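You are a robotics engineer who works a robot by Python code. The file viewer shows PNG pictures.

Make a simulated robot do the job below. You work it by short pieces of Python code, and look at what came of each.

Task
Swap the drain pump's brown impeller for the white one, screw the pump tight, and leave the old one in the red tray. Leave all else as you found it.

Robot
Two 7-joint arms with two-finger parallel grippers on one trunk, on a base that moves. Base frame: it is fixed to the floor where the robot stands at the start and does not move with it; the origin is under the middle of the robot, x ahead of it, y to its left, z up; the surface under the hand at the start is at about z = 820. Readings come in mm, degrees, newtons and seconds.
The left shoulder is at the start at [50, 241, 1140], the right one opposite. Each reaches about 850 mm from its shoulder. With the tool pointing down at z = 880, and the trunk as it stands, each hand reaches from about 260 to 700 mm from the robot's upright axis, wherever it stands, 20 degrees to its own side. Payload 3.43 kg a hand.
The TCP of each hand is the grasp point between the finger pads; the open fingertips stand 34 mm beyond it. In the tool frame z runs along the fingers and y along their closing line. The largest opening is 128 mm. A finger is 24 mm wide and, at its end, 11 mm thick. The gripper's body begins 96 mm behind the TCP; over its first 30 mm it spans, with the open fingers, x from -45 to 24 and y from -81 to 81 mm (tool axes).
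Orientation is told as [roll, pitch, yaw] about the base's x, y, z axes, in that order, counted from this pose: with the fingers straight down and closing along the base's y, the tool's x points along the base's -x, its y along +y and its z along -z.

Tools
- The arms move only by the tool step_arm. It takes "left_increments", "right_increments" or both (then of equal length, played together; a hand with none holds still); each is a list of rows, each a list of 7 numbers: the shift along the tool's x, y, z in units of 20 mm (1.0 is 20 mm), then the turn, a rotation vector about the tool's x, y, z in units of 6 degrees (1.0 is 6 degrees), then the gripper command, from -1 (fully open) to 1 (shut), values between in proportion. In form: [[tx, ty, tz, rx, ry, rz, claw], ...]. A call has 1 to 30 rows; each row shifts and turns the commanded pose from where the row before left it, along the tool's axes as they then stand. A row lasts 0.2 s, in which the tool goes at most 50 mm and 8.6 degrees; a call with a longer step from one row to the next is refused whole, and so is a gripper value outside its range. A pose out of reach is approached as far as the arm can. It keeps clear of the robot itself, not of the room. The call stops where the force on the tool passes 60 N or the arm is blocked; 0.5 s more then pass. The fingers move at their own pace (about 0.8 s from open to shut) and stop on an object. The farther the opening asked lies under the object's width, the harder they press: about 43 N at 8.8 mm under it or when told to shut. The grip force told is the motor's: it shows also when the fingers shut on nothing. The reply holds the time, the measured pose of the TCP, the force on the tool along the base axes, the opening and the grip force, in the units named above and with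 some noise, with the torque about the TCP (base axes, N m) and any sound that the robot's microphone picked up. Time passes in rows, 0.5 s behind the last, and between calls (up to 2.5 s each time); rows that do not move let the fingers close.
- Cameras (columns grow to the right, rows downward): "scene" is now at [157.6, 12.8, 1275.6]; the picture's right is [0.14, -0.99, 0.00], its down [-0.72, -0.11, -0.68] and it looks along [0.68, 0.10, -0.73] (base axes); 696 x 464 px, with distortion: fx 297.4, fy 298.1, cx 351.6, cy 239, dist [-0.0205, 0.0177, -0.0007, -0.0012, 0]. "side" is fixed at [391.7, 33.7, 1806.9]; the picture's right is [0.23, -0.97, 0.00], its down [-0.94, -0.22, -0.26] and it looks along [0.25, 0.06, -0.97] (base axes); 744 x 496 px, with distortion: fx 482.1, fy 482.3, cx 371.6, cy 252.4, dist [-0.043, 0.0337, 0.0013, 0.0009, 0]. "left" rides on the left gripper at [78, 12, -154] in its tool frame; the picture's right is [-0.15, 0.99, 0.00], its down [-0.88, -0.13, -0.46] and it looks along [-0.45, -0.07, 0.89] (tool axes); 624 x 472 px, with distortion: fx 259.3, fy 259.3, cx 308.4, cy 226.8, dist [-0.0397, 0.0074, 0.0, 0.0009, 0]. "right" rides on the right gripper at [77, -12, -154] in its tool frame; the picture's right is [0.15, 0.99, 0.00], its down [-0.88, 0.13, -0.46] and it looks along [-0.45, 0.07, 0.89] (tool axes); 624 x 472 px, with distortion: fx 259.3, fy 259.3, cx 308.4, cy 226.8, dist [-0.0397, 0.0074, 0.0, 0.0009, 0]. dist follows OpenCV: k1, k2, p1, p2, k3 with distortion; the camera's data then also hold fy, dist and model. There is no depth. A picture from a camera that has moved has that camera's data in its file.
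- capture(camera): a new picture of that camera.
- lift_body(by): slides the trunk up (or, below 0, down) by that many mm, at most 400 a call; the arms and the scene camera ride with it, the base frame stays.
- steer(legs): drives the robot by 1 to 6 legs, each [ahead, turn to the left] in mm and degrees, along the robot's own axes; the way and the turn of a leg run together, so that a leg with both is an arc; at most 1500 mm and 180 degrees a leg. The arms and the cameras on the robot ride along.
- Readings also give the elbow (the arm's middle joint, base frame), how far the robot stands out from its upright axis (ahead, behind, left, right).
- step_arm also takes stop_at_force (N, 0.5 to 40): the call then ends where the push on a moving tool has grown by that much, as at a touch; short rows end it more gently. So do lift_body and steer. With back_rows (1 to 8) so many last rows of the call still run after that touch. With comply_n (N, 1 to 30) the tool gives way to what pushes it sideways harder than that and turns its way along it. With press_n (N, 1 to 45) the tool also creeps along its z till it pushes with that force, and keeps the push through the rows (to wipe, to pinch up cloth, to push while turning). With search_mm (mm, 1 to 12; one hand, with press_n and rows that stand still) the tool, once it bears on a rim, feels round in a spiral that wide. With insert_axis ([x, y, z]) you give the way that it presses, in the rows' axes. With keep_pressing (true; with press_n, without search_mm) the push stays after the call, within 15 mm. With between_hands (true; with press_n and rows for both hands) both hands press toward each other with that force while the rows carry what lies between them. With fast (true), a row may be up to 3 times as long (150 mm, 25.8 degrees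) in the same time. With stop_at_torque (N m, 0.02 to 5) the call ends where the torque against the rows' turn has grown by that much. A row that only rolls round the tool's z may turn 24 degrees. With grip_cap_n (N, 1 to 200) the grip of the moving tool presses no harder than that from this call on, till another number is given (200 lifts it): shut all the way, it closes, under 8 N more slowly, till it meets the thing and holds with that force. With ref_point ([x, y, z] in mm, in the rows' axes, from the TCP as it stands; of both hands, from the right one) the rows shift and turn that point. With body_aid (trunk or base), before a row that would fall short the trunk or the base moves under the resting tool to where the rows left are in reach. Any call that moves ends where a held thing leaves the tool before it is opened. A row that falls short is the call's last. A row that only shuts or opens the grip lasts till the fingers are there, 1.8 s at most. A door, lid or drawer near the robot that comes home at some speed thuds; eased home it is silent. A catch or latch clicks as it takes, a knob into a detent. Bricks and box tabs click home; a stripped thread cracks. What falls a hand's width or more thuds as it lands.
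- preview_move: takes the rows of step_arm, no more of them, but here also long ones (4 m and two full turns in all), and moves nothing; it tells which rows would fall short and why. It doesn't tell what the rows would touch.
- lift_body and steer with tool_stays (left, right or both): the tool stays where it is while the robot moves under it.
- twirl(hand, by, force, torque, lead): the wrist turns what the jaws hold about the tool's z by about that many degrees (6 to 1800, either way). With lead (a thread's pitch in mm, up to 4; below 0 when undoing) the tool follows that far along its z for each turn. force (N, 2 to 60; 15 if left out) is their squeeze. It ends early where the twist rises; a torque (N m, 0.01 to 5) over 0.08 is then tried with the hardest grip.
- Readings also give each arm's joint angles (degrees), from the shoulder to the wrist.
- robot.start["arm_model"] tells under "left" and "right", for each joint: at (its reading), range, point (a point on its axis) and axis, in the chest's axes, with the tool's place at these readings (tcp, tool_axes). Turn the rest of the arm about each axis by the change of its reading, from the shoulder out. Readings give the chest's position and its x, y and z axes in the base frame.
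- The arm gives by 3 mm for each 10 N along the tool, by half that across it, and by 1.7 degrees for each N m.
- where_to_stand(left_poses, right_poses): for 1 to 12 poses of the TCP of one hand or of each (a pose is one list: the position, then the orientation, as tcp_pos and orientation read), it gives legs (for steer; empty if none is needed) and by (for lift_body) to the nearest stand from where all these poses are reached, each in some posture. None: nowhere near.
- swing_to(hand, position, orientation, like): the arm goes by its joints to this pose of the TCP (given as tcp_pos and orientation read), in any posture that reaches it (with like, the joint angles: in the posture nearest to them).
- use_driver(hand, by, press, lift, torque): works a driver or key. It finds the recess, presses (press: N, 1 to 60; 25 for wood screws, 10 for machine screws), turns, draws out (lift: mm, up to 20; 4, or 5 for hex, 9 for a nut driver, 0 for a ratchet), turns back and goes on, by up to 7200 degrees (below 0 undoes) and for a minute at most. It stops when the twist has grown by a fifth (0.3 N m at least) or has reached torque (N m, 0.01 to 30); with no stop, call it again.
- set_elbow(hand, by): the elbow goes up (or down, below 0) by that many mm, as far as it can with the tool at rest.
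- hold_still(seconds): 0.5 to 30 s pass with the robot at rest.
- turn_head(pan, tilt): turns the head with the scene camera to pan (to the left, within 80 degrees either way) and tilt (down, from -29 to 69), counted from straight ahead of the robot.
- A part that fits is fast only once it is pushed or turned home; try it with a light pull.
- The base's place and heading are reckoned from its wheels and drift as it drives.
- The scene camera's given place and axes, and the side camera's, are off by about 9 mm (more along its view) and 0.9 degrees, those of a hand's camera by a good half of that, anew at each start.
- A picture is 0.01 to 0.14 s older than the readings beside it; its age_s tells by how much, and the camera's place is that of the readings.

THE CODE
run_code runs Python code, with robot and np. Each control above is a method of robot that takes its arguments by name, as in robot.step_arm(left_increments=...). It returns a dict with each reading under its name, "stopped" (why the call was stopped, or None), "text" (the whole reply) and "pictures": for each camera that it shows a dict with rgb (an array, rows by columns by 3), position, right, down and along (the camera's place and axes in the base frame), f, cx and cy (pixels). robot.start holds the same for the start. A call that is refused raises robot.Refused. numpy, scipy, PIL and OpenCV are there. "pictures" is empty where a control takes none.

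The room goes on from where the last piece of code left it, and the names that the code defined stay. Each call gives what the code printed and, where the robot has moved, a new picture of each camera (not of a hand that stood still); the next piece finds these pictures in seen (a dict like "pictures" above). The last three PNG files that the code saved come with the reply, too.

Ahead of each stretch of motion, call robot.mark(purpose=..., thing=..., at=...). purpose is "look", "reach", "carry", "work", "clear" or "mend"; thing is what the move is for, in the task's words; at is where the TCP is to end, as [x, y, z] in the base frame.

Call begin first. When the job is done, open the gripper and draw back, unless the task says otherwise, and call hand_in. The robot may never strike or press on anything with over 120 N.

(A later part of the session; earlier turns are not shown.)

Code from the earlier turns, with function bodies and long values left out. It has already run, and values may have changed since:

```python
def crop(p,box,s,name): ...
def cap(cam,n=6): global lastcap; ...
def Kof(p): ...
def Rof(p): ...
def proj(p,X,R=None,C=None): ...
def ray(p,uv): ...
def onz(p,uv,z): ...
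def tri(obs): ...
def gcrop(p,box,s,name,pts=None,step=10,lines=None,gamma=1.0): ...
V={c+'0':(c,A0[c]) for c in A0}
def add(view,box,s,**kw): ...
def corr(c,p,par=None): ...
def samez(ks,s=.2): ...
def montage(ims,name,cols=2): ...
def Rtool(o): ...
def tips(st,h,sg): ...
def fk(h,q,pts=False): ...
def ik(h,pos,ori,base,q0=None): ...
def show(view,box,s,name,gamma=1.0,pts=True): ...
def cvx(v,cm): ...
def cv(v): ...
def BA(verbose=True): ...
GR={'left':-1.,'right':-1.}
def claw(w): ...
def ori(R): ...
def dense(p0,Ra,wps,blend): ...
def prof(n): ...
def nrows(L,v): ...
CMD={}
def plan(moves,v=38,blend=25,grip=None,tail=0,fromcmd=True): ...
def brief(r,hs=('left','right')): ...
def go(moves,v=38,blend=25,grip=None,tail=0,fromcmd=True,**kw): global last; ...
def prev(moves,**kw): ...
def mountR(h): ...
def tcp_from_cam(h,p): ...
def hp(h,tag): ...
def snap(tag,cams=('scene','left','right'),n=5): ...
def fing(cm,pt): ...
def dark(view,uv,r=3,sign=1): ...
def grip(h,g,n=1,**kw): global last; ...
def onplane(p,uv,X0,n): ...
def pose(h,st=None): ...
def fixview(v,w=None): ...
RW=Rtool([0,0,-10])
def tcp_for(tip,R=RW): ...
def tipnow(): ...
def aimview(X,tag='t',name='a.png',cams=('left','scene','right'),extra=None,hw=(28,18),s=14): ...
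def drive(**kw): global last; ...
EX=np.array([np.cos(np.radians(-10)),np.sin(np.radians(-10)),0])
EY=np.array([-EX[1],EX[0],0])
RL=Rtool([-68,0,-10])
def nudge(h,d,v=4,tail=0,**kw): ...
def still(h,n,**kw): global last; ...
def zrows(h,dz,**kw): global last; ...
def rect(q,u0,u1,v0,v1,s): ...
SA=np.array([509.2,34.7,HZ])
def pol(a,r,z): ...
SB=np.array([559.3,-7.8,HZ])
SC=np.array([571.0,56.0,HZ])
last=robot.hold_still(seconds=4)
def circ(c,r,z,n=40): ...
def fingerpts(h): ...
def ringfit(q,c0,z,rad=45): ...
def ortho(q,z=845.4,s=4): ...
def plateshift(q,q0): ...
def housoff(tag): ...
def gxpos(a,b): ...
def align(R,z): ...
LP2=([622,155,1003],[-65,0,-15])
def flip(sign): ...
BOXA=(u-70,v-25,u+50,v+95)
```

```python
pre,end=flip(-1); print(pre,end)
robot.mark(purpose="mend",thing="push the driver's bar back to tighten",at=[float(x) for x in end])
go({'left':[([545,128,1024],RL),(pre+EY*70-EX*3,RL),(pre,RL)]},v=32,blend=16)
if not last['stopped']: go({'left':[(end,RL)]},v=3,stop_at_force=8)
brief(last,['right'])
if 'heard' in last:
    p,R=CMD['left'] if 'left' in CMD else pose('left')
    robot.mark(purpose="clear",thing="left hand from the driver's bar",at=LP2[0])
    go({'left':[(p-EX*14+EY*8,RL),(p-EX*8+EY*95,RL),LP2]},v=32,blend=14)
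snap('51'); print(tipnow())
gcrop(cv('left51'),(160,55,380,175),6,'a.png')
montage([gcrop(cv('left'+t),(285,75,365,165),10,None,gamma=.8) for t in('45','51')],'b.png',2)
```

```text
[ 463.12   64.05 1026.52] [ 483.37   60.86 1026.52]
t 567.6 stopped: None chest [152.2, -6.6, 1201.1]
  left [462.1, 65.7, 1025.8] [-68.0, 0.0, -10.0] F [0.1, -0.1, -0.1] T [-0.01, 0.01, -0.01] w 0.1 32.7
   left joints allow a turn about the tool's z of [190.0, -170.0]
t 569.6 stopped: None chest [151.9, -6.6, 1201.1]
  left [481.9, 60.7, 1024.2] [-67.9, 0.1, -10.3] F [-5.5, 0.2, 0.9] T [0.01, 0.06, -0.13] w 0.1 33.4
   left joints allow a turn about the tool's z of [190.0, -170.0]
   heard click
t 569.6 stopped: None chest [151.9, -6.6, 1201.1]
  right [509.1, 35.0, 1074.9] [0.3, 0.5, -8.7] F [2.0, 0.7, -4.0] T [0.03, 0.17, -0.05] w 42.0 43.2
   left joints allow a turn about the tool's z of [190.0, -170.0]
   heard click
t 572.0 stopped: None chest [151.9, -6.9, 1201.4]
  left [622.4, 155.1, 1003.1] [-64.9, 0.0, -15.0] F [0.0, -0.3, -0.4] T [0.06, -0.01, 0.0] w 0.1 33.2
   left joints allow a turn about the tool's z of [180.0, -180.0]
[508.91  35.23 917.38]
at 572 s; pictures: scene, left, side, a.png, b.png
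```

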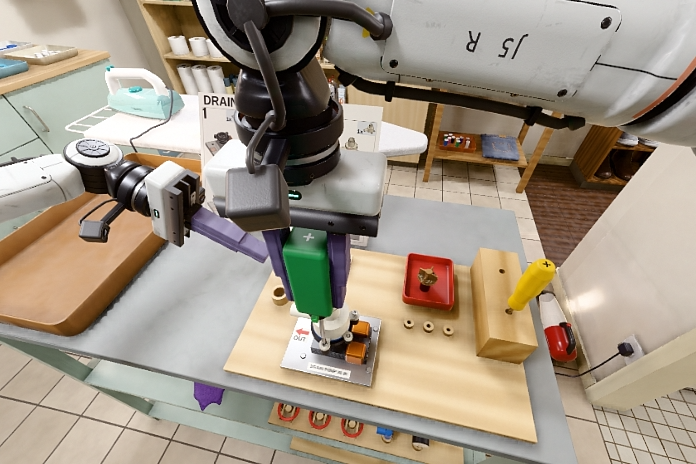

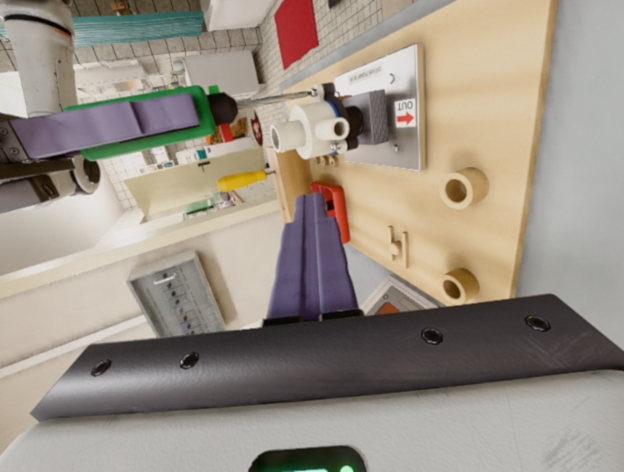

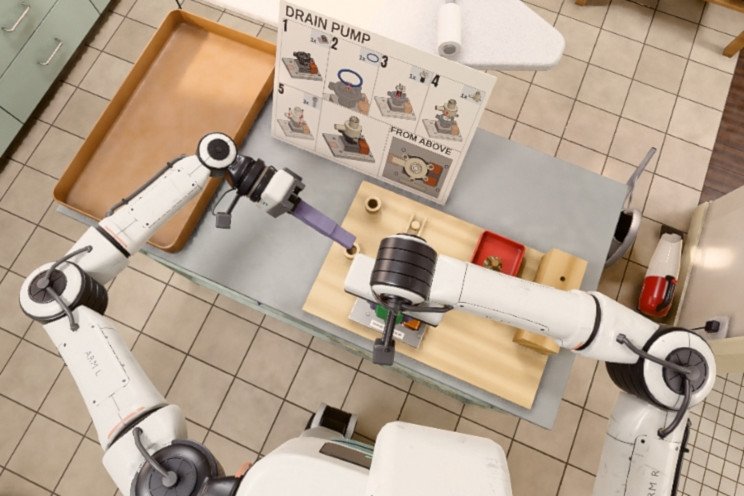

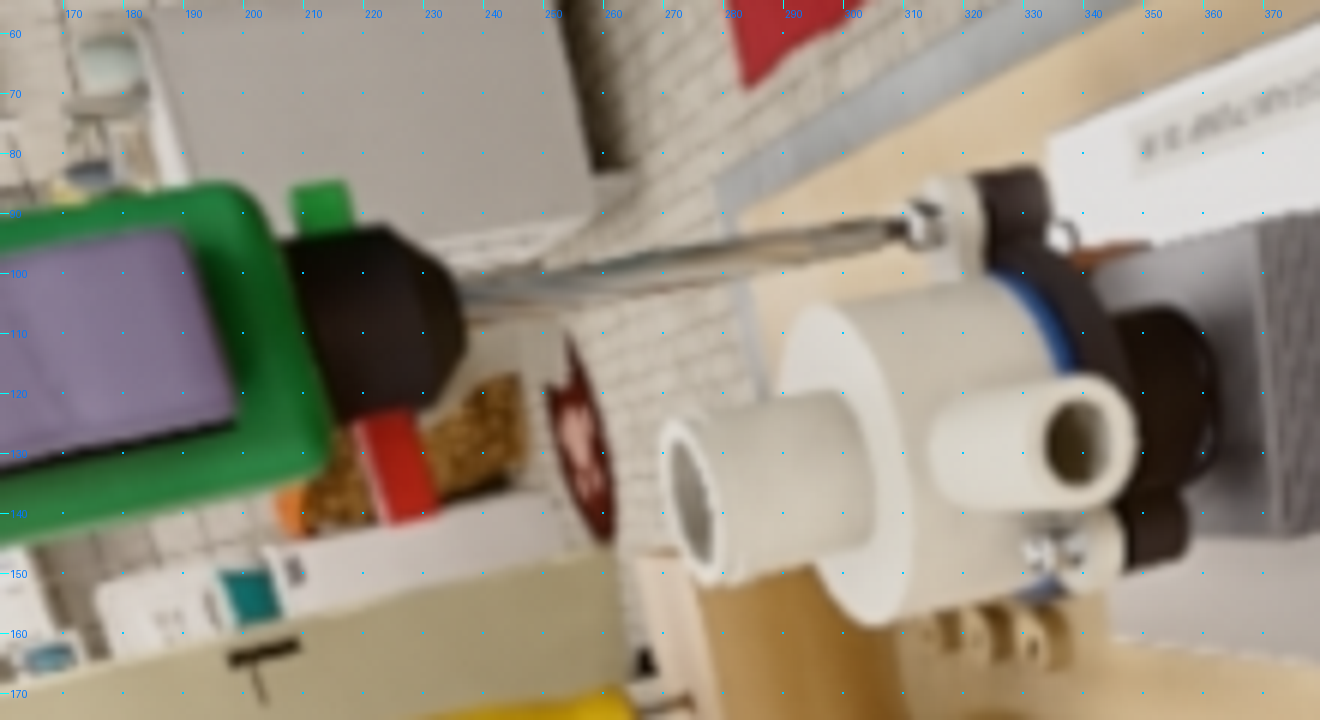

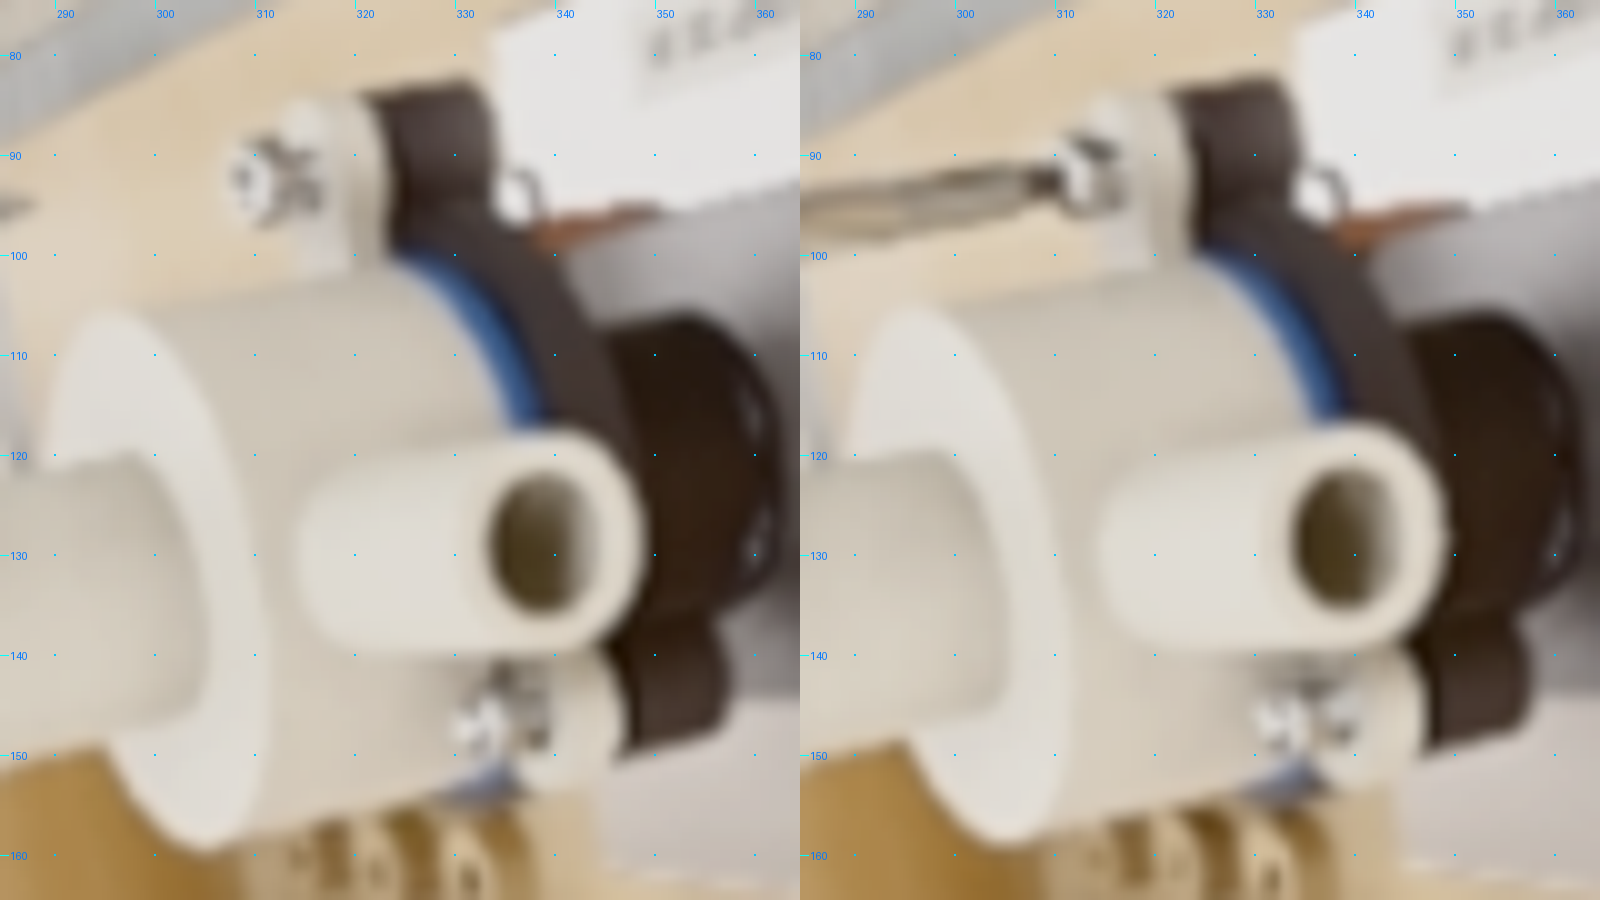

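```python
print(pose('right'), tipnow(), CMD, GR)
print(last['text'])
```

```text
(array([ 508.99,   35.09, 1074.78]), array([[-0.99,  0.15, -0.01],
       [ 0.15,  0.99,  0.01],
       [ 0.01,  0.  , -1.  ]])) [508.91  35.23 917.38] {'left': (array([ 622.,  155., 1003.]), array([[-0.97,  0.11, -0.23],
       [ 0.26,  0.41, -0.88],
       [ 0.  , -0.91, -0.42]]))} {'left': 1.0, 'right': 1.0}
clock: 572.0
left_tcp_pos: [622.4, 155.1, 1003.1]
left_orientation: [-64.9, 0.0, -15.0]
left_force: [0.0, -0.3, -0.4]
left_ft_torque: [0.06, -0.01, 0.0]
left_grip_width: 0.1
left_finger_force: 33.2
left_joint angles: [70.6, 62.9, -80.7, 83.9, 148.3, -75.5, -3.4]
left_elbow: [404.5, 478.3, 1151.4]
right_tcp_pos: [508.9, 35.0, 1074.9]
right_orientation: [0.3, 0.4, -8.6]
right_force: [-0.1, 0.4, -3.1]
right_ft_torque: [-0.01, 0.01, -0.01]
right_grip_width: 42.0
right_finger_force: 42.2
right_joint angles: [101.4, -0.1, -81.4, 92.2, -77.8, 97.7, -83.1]
right_elbow: [479.2, -264.4, 1264.8]
left joints allow a turn about the tool's z of: [180.0, -180.0]
trunk travel left (down, up): [-372.0, 29.0]
robot x, y, heading: [152.1, -6.3, -5.7]
stands out: [523.0, 280.0, 568.0, 292.0]
chest position: [151.9, -6.9, 1201.4]
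chest axes: [[0.9948, -0.1022, -0.0002], [0.1022, 0.9948, -0.0001], [0.0002, 0.0, 1.0]]
head pan, tilt: [8.3, 46.8]
at 572 s; pictures: none, as the robot has not moved
```

```python
tB=SB+np.array([0,0,10.5])
robot.mark(purpose='reach',thing='second pump screw, with the electric driver',at=tcp_for(tB).tolist())
zrows('right',[-4,-6,-7])
wp=[pol(195,46,935),pol(230,48,935),pol(265,46,935),SB+np.array([0,0,16]),tB]
print(wp)
go({'right':[(tcp_for(w),RW) for w in wp]},v=14,blend=6,tail=1)
print(tipnow(), tB)
aimview(SB+np.array([0,0,5]),tag='52',cams=('scene','right','left'))
```

```text
t 572.9 stopped: None chest [151.8, -6.9, 1201.5]
  right [509.2, 34.6, 1093.0] [0.3, 0.4, -8.6] F [-0.9, -0.2, -2.4] T [-0.02, 0.02, 0.0] w 42.0 42.6
   right joints allow a turn about the tool's z of [290.0, -90.0]
[array([501.67,  15.74, 935.  ]), array([515.25,  -9.12, 935.  ]), array([542.09, -18.17, 935.  ]), array([559.3,  -7.8, 934.2]), array([559.3,  -7.8, 928.7])]
t 575.4 stopped: None chest [151.9, -7.0, 1201.4]
  right [557.6, -6.3, 1086.2] [-0.1, 0.2, -10.2] F [0.5, -0.2, -3.2] T [0.02, 0.03, -0.01] w 42.0 42.6
   right joints allow a turn about the tool's z of [300.0, -80.0]
[557.92  -7.43 928.8 ] [559.3  -7.8 928.7]
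at 575 s; pictures: scene, right, side, a.png
```

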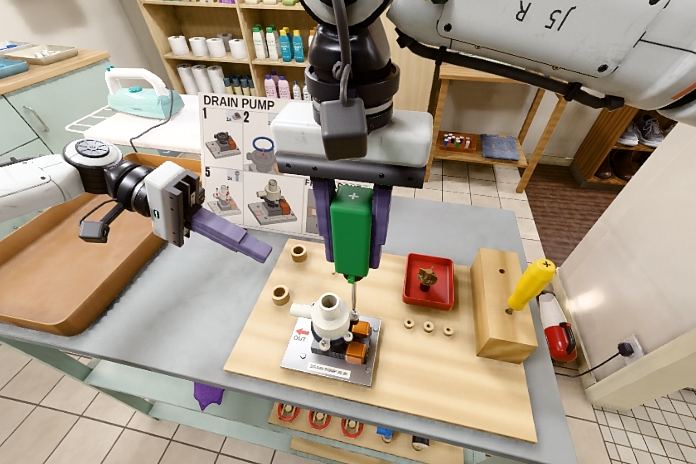

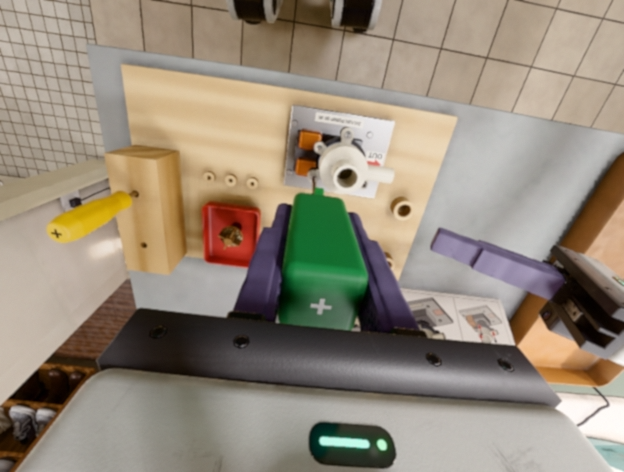

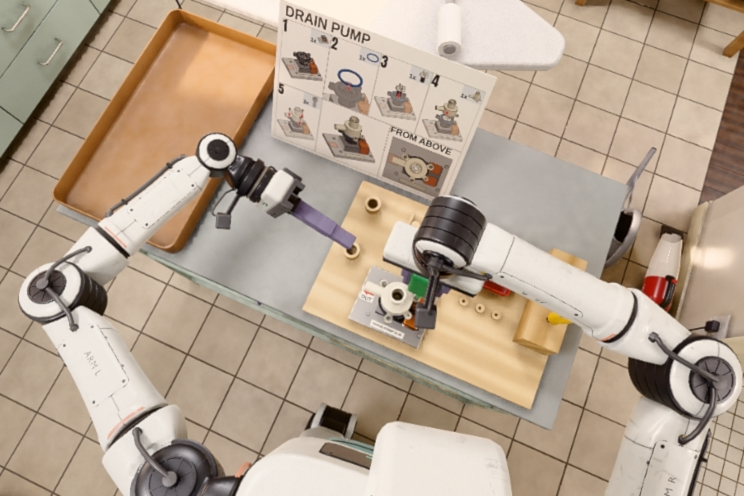

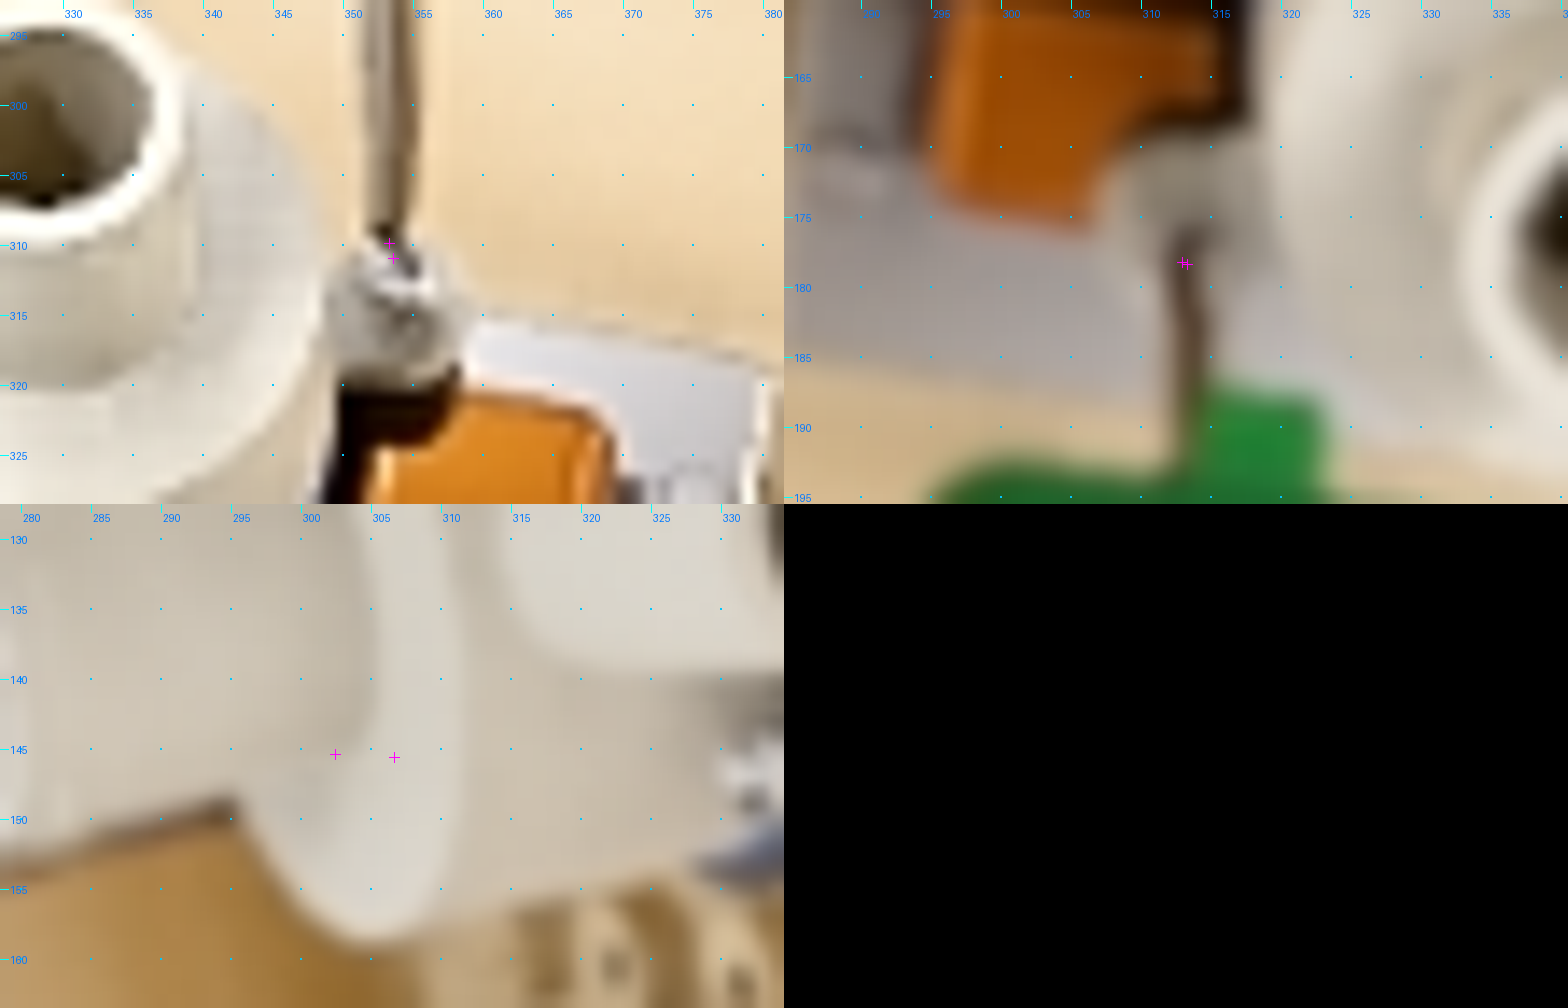

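```python
robot.mark(purpose='work',thing='second pump screw: screw it tight',at=tcp_for(SB+np.array([0,0,-2])).tolist())
nudge('right',[1.2,-0.6,-0.5],tail=1)
print(tipnow())
drive(by=7200,press=15,lift=6)
print(last['text'])
snap('53')
ims=[gcrop(cv(k),(270,70,370,170),6,None,step=10) for k in ('left45','left51','left53')]
ims+=[gcrop(cv(k),(290,280,390,380),6,None,step=10) for k in ('scene45','scene52','scene53')]
montage(ims,'a.png',3)
```

```text
t 576.0 stopped: None chest [152.0, -7.0, 1201.4]
  right [560.4, -6.3, 1085.6] [-0.1, 0.3, -10.3] F [0.3, 0.2, -2.9] T [0.0, 0.03, 0.0] w 42.0 42.5
   right joints allow a turn about the tool's z of [300.0, -80.0]
[560.45  -7.43 928.2 ]
t 598.2 stopped: the twist has grown chest [152.0, -7.0, 1201.4]
  right [559.8, -8.4, 1072.7] [0.3, 0.5, -8.6] F [-0.2, 0.3, -7.0] T [-0.01, 0.03, 0.13] w 42.0 43.0
   heard click
   turned 0.0
tip [559.72  -7.55 914.92]
clock: 598.2
left_tcp_pos: [622.2, 155.2, 1003.2]
left_orientation: [-64.8, -0.1, -14.7]
left_force: [0.2, 0.0, 0.4]
left_ft_torque: [0.01, -0.08, 0.02]
left_grip_width: 0.1
left_finger_force: 33.0
left_joint angles: [70.5, 63.1, -80.7, 84.1, 148.3, -75.3, -3.3]
left_elbow: [404.5, 478.3, 1151.4]
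right_tcp_pos: [559.8, -8.4, 1072.7]
right_orientation: [0.3, 0.5, -8.6]
right_force: [-0.2, 0.3, -7.0]
right_ft_torque: [-0.01, 0.03, 0.13]
right_grip_width: 42.0
right_finger_force: 43.0
right_joint angles: [99.6, 5.8, -81.7, 88.3, -80.1, 99.1, -93.1]
right_elbow: [479.2, -293.9, 1258.9]
trunk travel left (down, up): [-373.0, 28.0]
robot x, y, heading: [152.1, -6.3, -5.7]
stands out: [523.0, 280.0, 568.0, 308.0]
chest position: [152.0, -7.0, 1201.4]
chest axes: [[0.9948, -0.1022, -0.0003], [0.1022, 0.9948, 0.0], [0.0003, 0.0, 1.0]]
head pan, tilt: [8.3, 46.8]
heard: click
turned: 0.0
stopped: the twist has grown
at 599 s; pictures: scene, right, side, a.png
```

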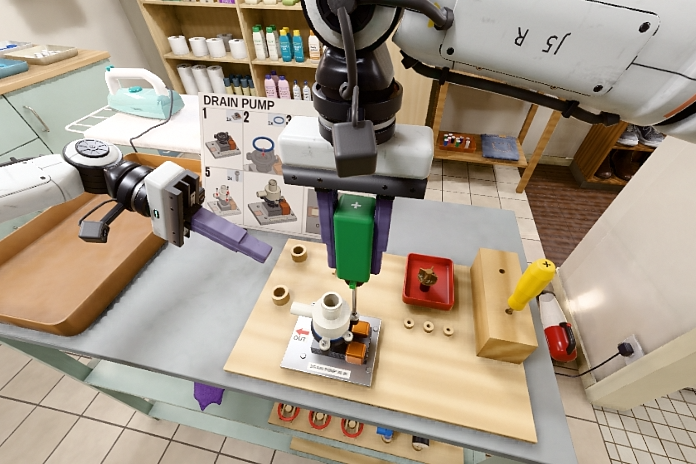

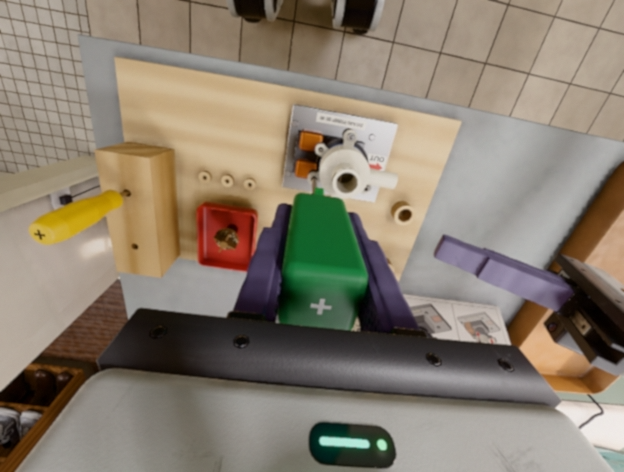

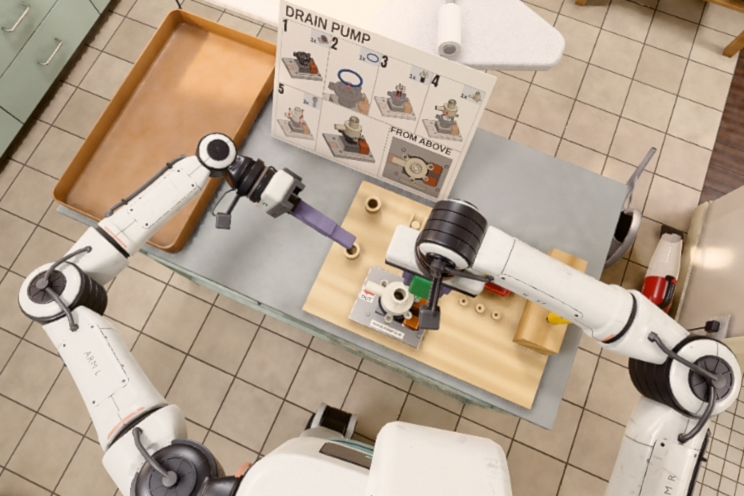

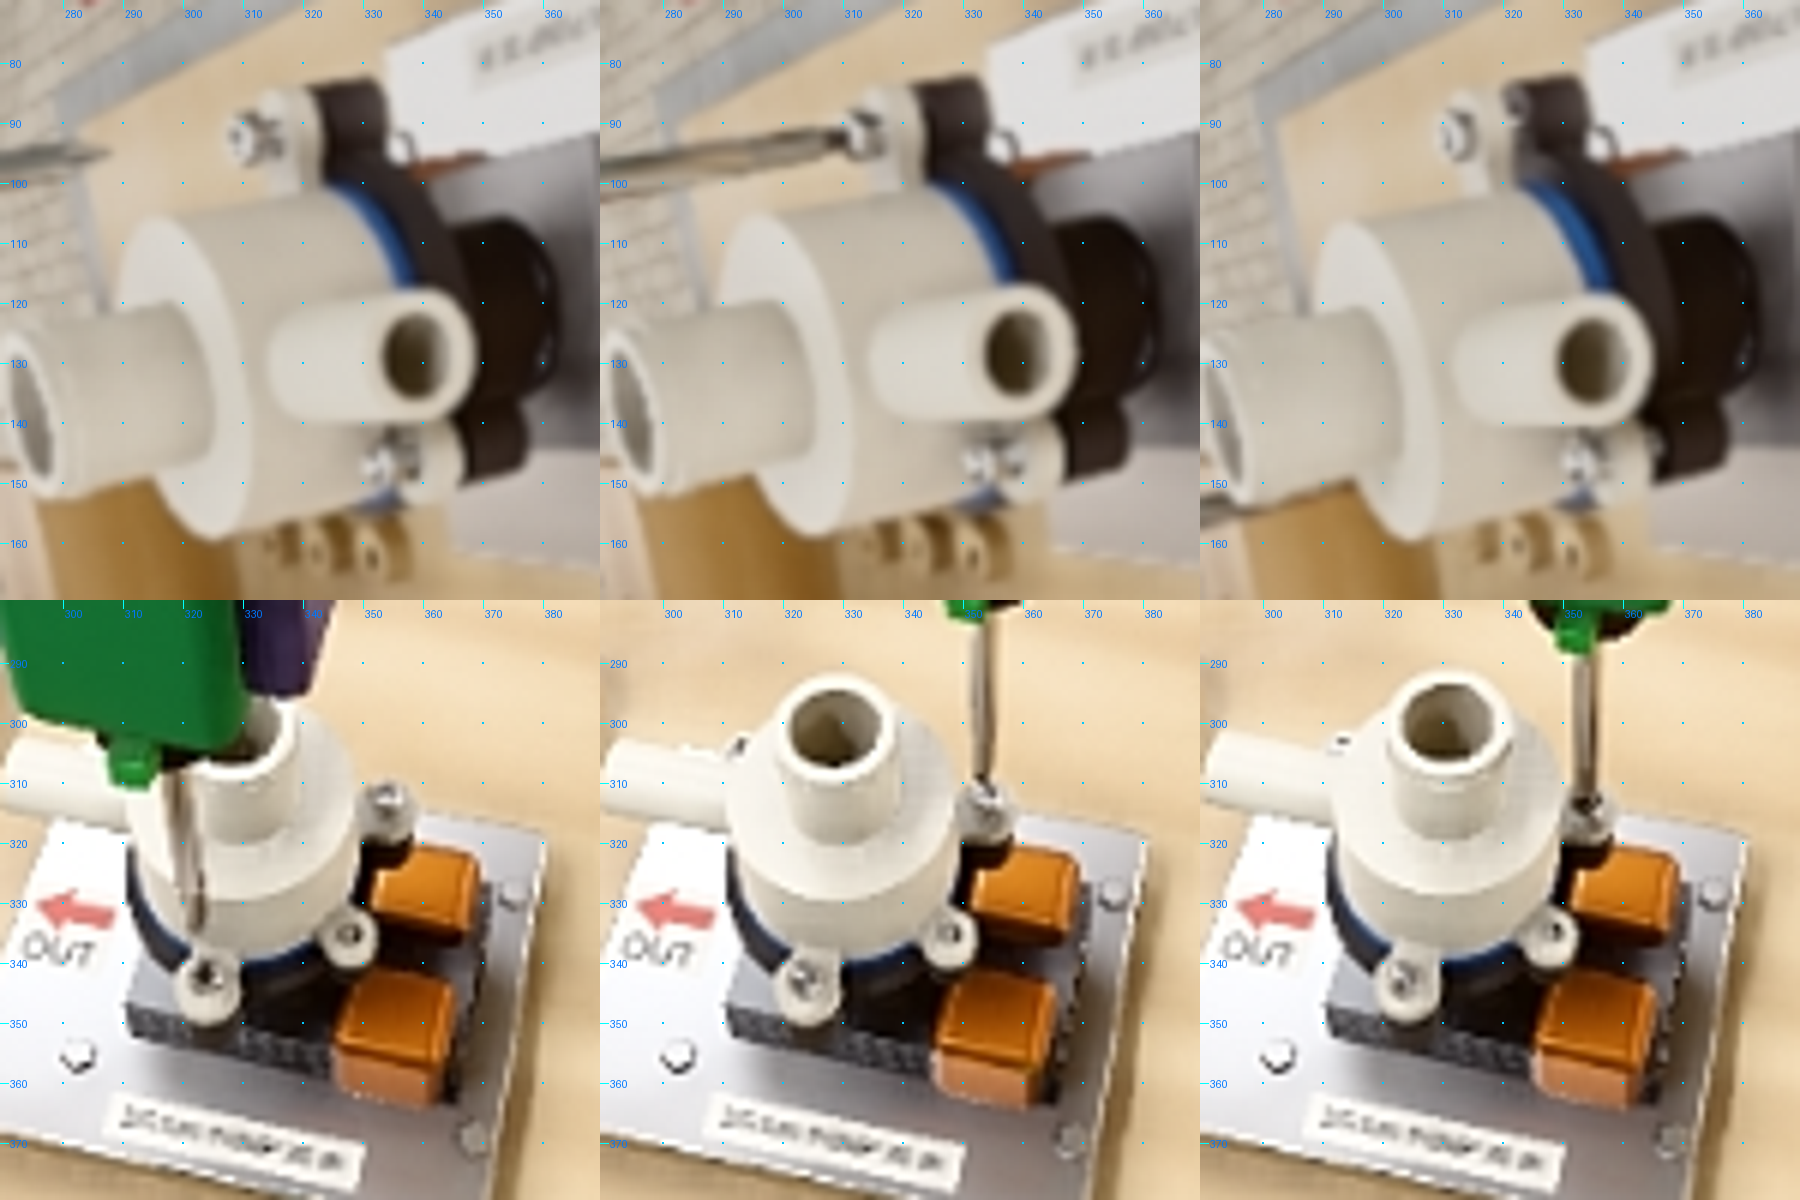

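```python
tC=SC+np.array([0,0,10.5])
robot.mark(purpose='reach',thing='third pump screw, with the electric driver',at=tcp_for(tC).tolist())
zrows('right',[-4,-7,-9])
wp=[pol(315,46,937),pol(350,48,937),pol(25,46,936),SC+np.array([0,0,16]),tC]
go({'right':[(tcp_for(w),RW) for w in wp]},v=14,blend=6,tail=1)
print(tipnow(), tC)
aimview(SC+np.array([0,0,5]),tag='54',cams=('scene','right','left'))
```

```text
t 599.6 stopped: None chest [151.9, -7.0, 1201.5]
  right [559.5, -8.4, 1094.4] [0.4, 0.4, -8.9] F [0.1, -0.3, -2.7] T [-0.03, 0.04, 0.02] w 42.0 42.0
   right joints allow a turn about the tool's z of [300.0, -80.0]
t 601.9 stopped: None chest [152.0, -6.9, 1201.4]
  right [571.1, 56.8, 1084.8] [-0.1, 0.0, -9.8] F [1.2, -0.3, -3.3] T [0.02, 0.02, -0.03] w 42.0 42.7
   right joints allow a turn about the tool's z of [280.0, -70.0]
[571.96  55.61 927.4 ] [571.   56.  928.7]
at 602 s; pictures: scene, right, side, a.png
```

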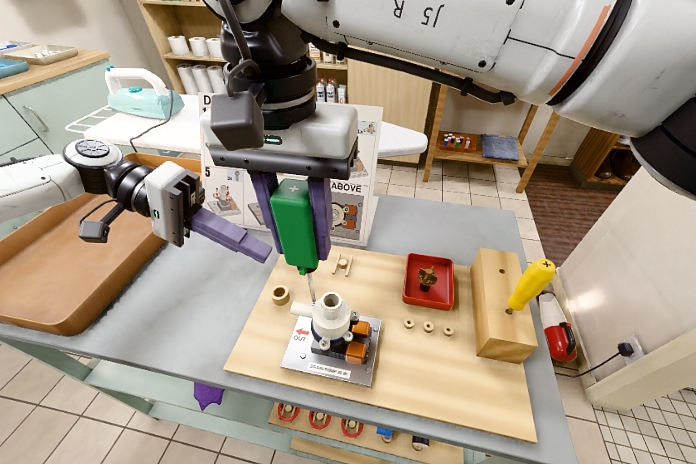

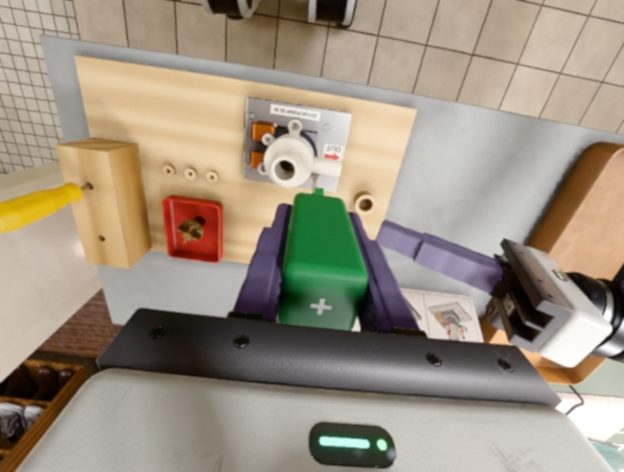

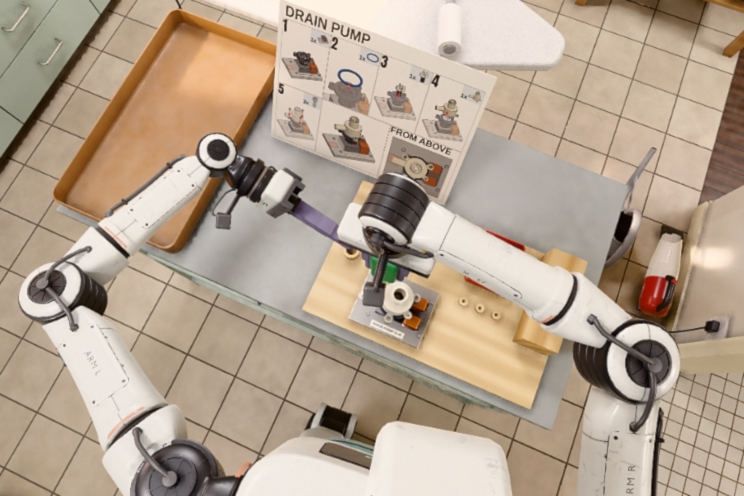

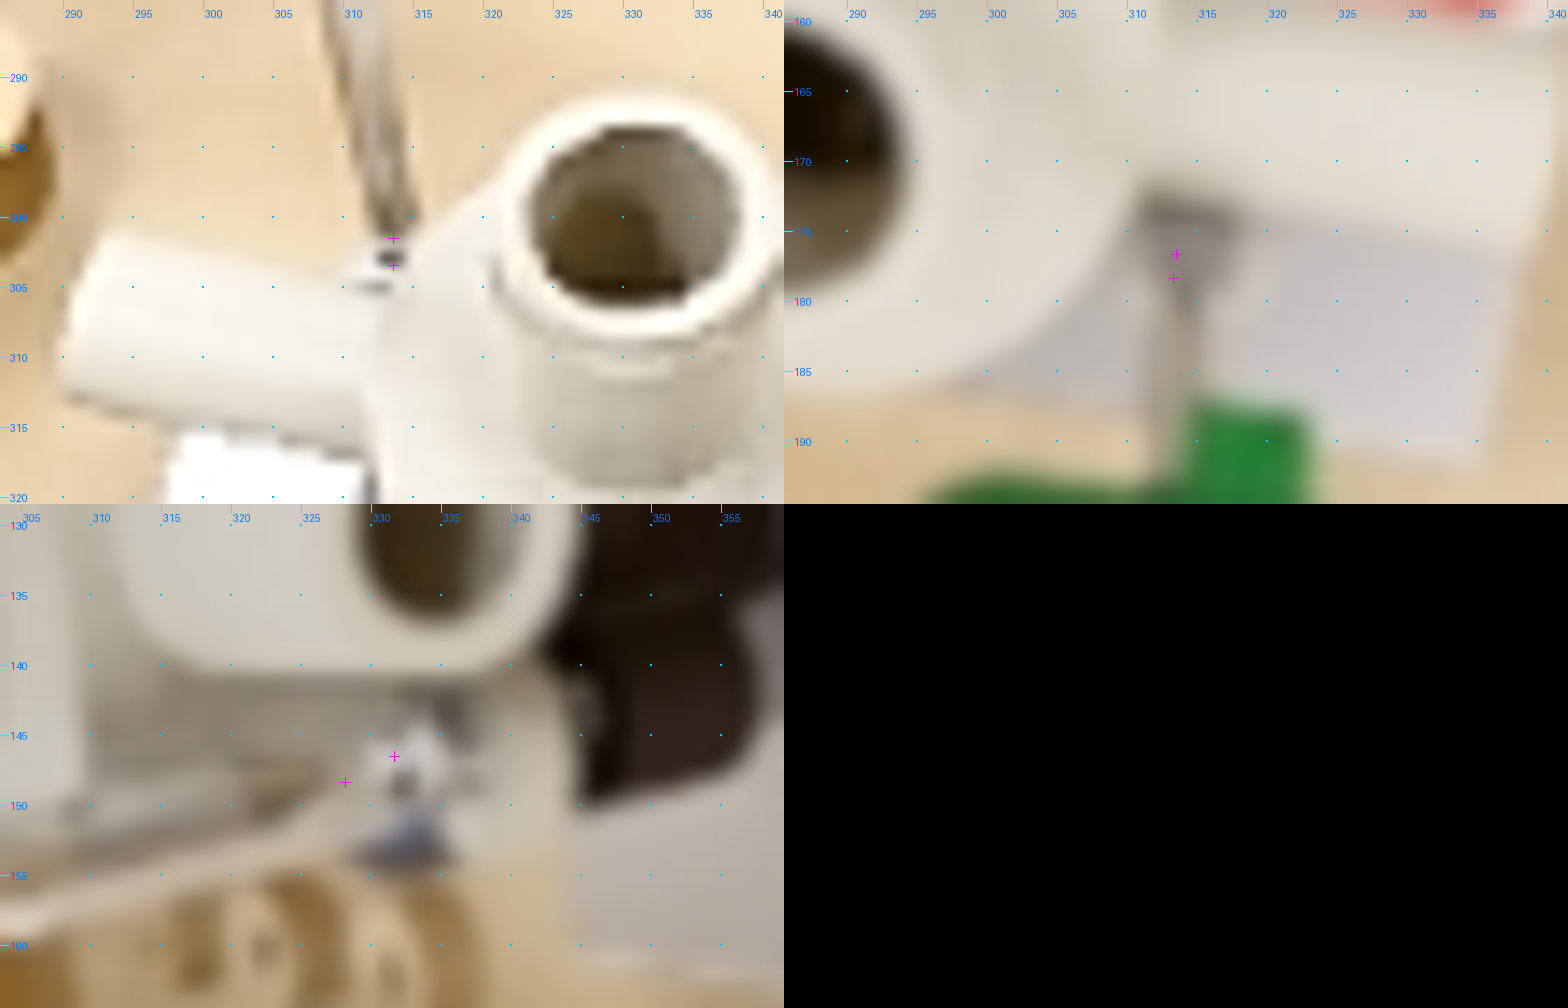

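```python
robot.mark(purpose='work',thing='third pump screw: screw it tight',at=tcp_for(SC+np.array([0,0,-2])).tolist())
drive(by=7200,press=15,lift=6)
snap('55')
ims=[gcrop(cv(k),(270,70,370,170),6,None,step=10) for k in ('left45','left53','left55')]
ims+=[gcrop(cv(k),(290,280,390,380),6,None,step=10) for k in ('scene52','scene53','scene55')]
montage(ims,'a.png',3)
```

```text
t 624.2 stopped: the twist has grown chest [152.1, -6.9, 1201.4]
  right [572.3, 55.7, 1073.2] [0.3, 0.5, -8.3] F [0.6, -0.8, -8.0] T [0.36, 0.1, 0.13] w 42.0 42.9
   heard click
   turned 0.0
tip [571.89  55.8  915.8 ]
at 625 s; pictures: scene, right, side, a.png
```

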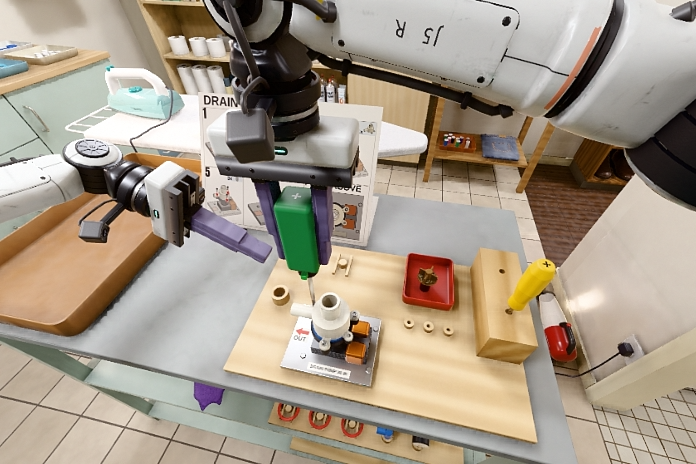

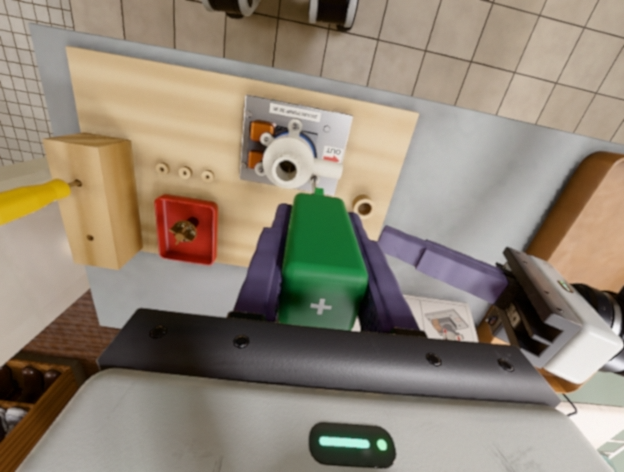

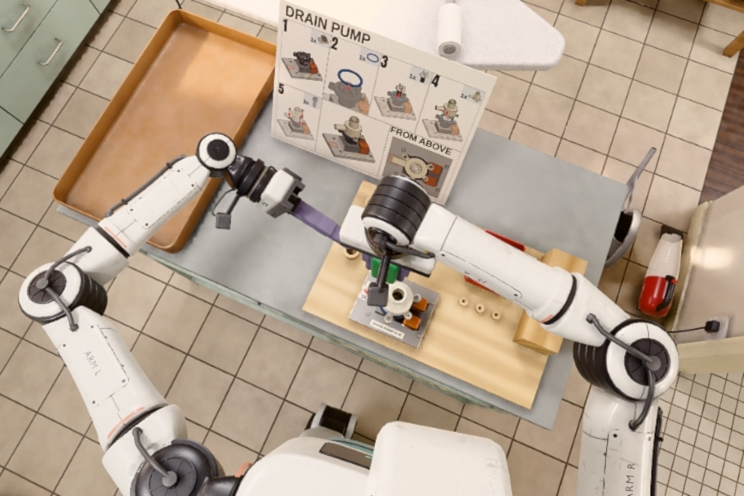

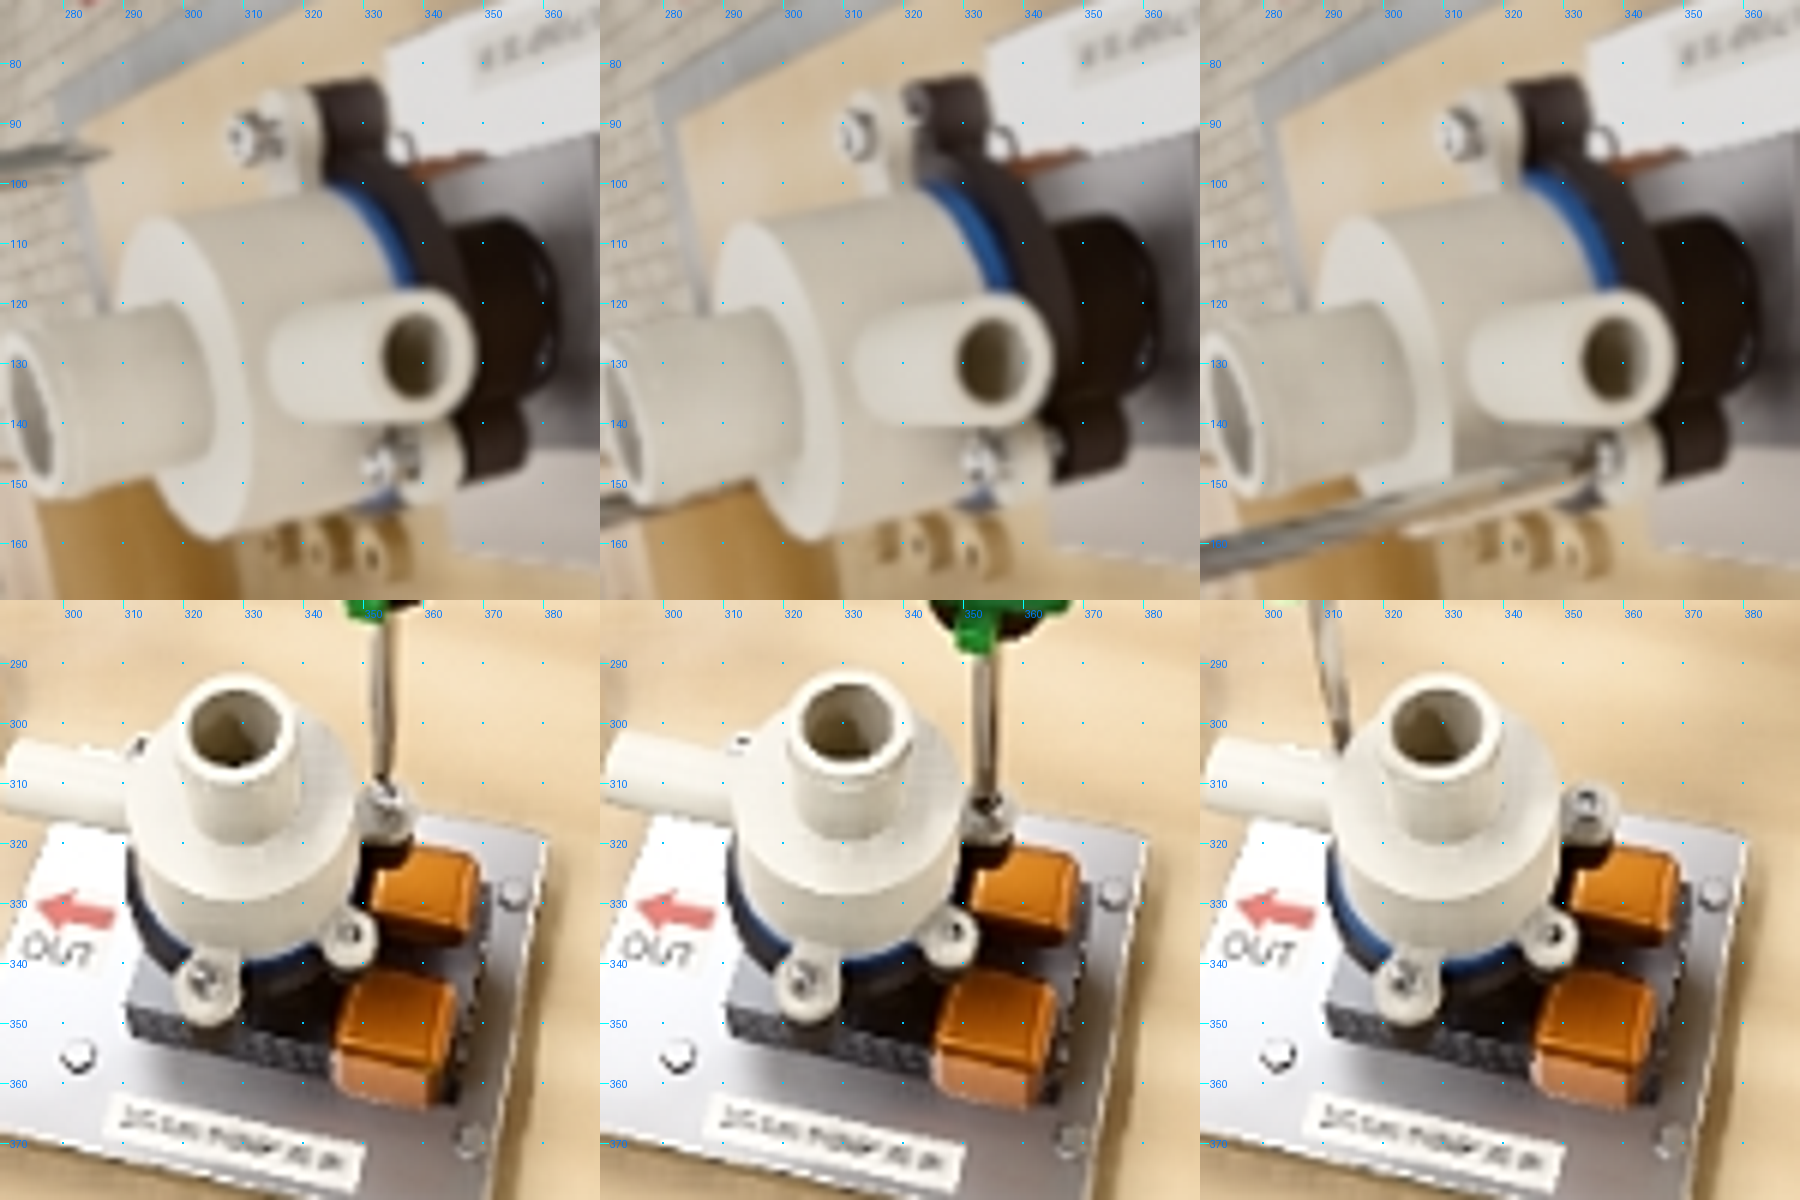

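```python
print([k for k in V if k.startswith('scene')])
ims=[gcrop(cv(k),(302,305,362,355),10,None,step=5,gamma=0.7) for k in ('scene1','scene52','scene53','scene55')]
ims+=[gcrop(cv(k),(305,85,365,135),10,None,step=5,gamma=0.7) for k in ('left45','left51','left53','left55')]
ims+=[gcrop(cv(k),(305,125,365,175),10,None,step=5,gamma=0.7) for k in ('left45','left51','left53','left55')]
montage(ims,'a.png',4)
ims=[gcrop(cv(k),b,10,None,step=5,gamma=0.7) for k,b in (('right52',(305,120,395,200)),('right53',(305,120,395,200)),('right54',(250,115,340,195)),('right55',(250,115,340,195)))]
montage(ims,'b.png',2)
```

```text
['scene0', 'scene1', 'scene2', 'scene4', 'scenet', 'scene5', 'scene8', 'scene9', 'scene12', 'scene13', 'scene14', 'scene15', 'scene16', 'scene17', 'scene18', 'scene19', 'scene21', 'scene22', 'scene23', 'scene25', 'scene26', 'scene27', 'scene28', 'scene29', 'scene32', 'scene33', 'scene35', 'scene37', 'scene38', 'scene39', 'scene42', 'scene45', 'scene46', 'scene47', 'scene48', 'scene49', 'scene50', 'scene51', 'scene52', 'scene53', 'scene54', 'scene55']
at 625 s; pictures: b.png
```

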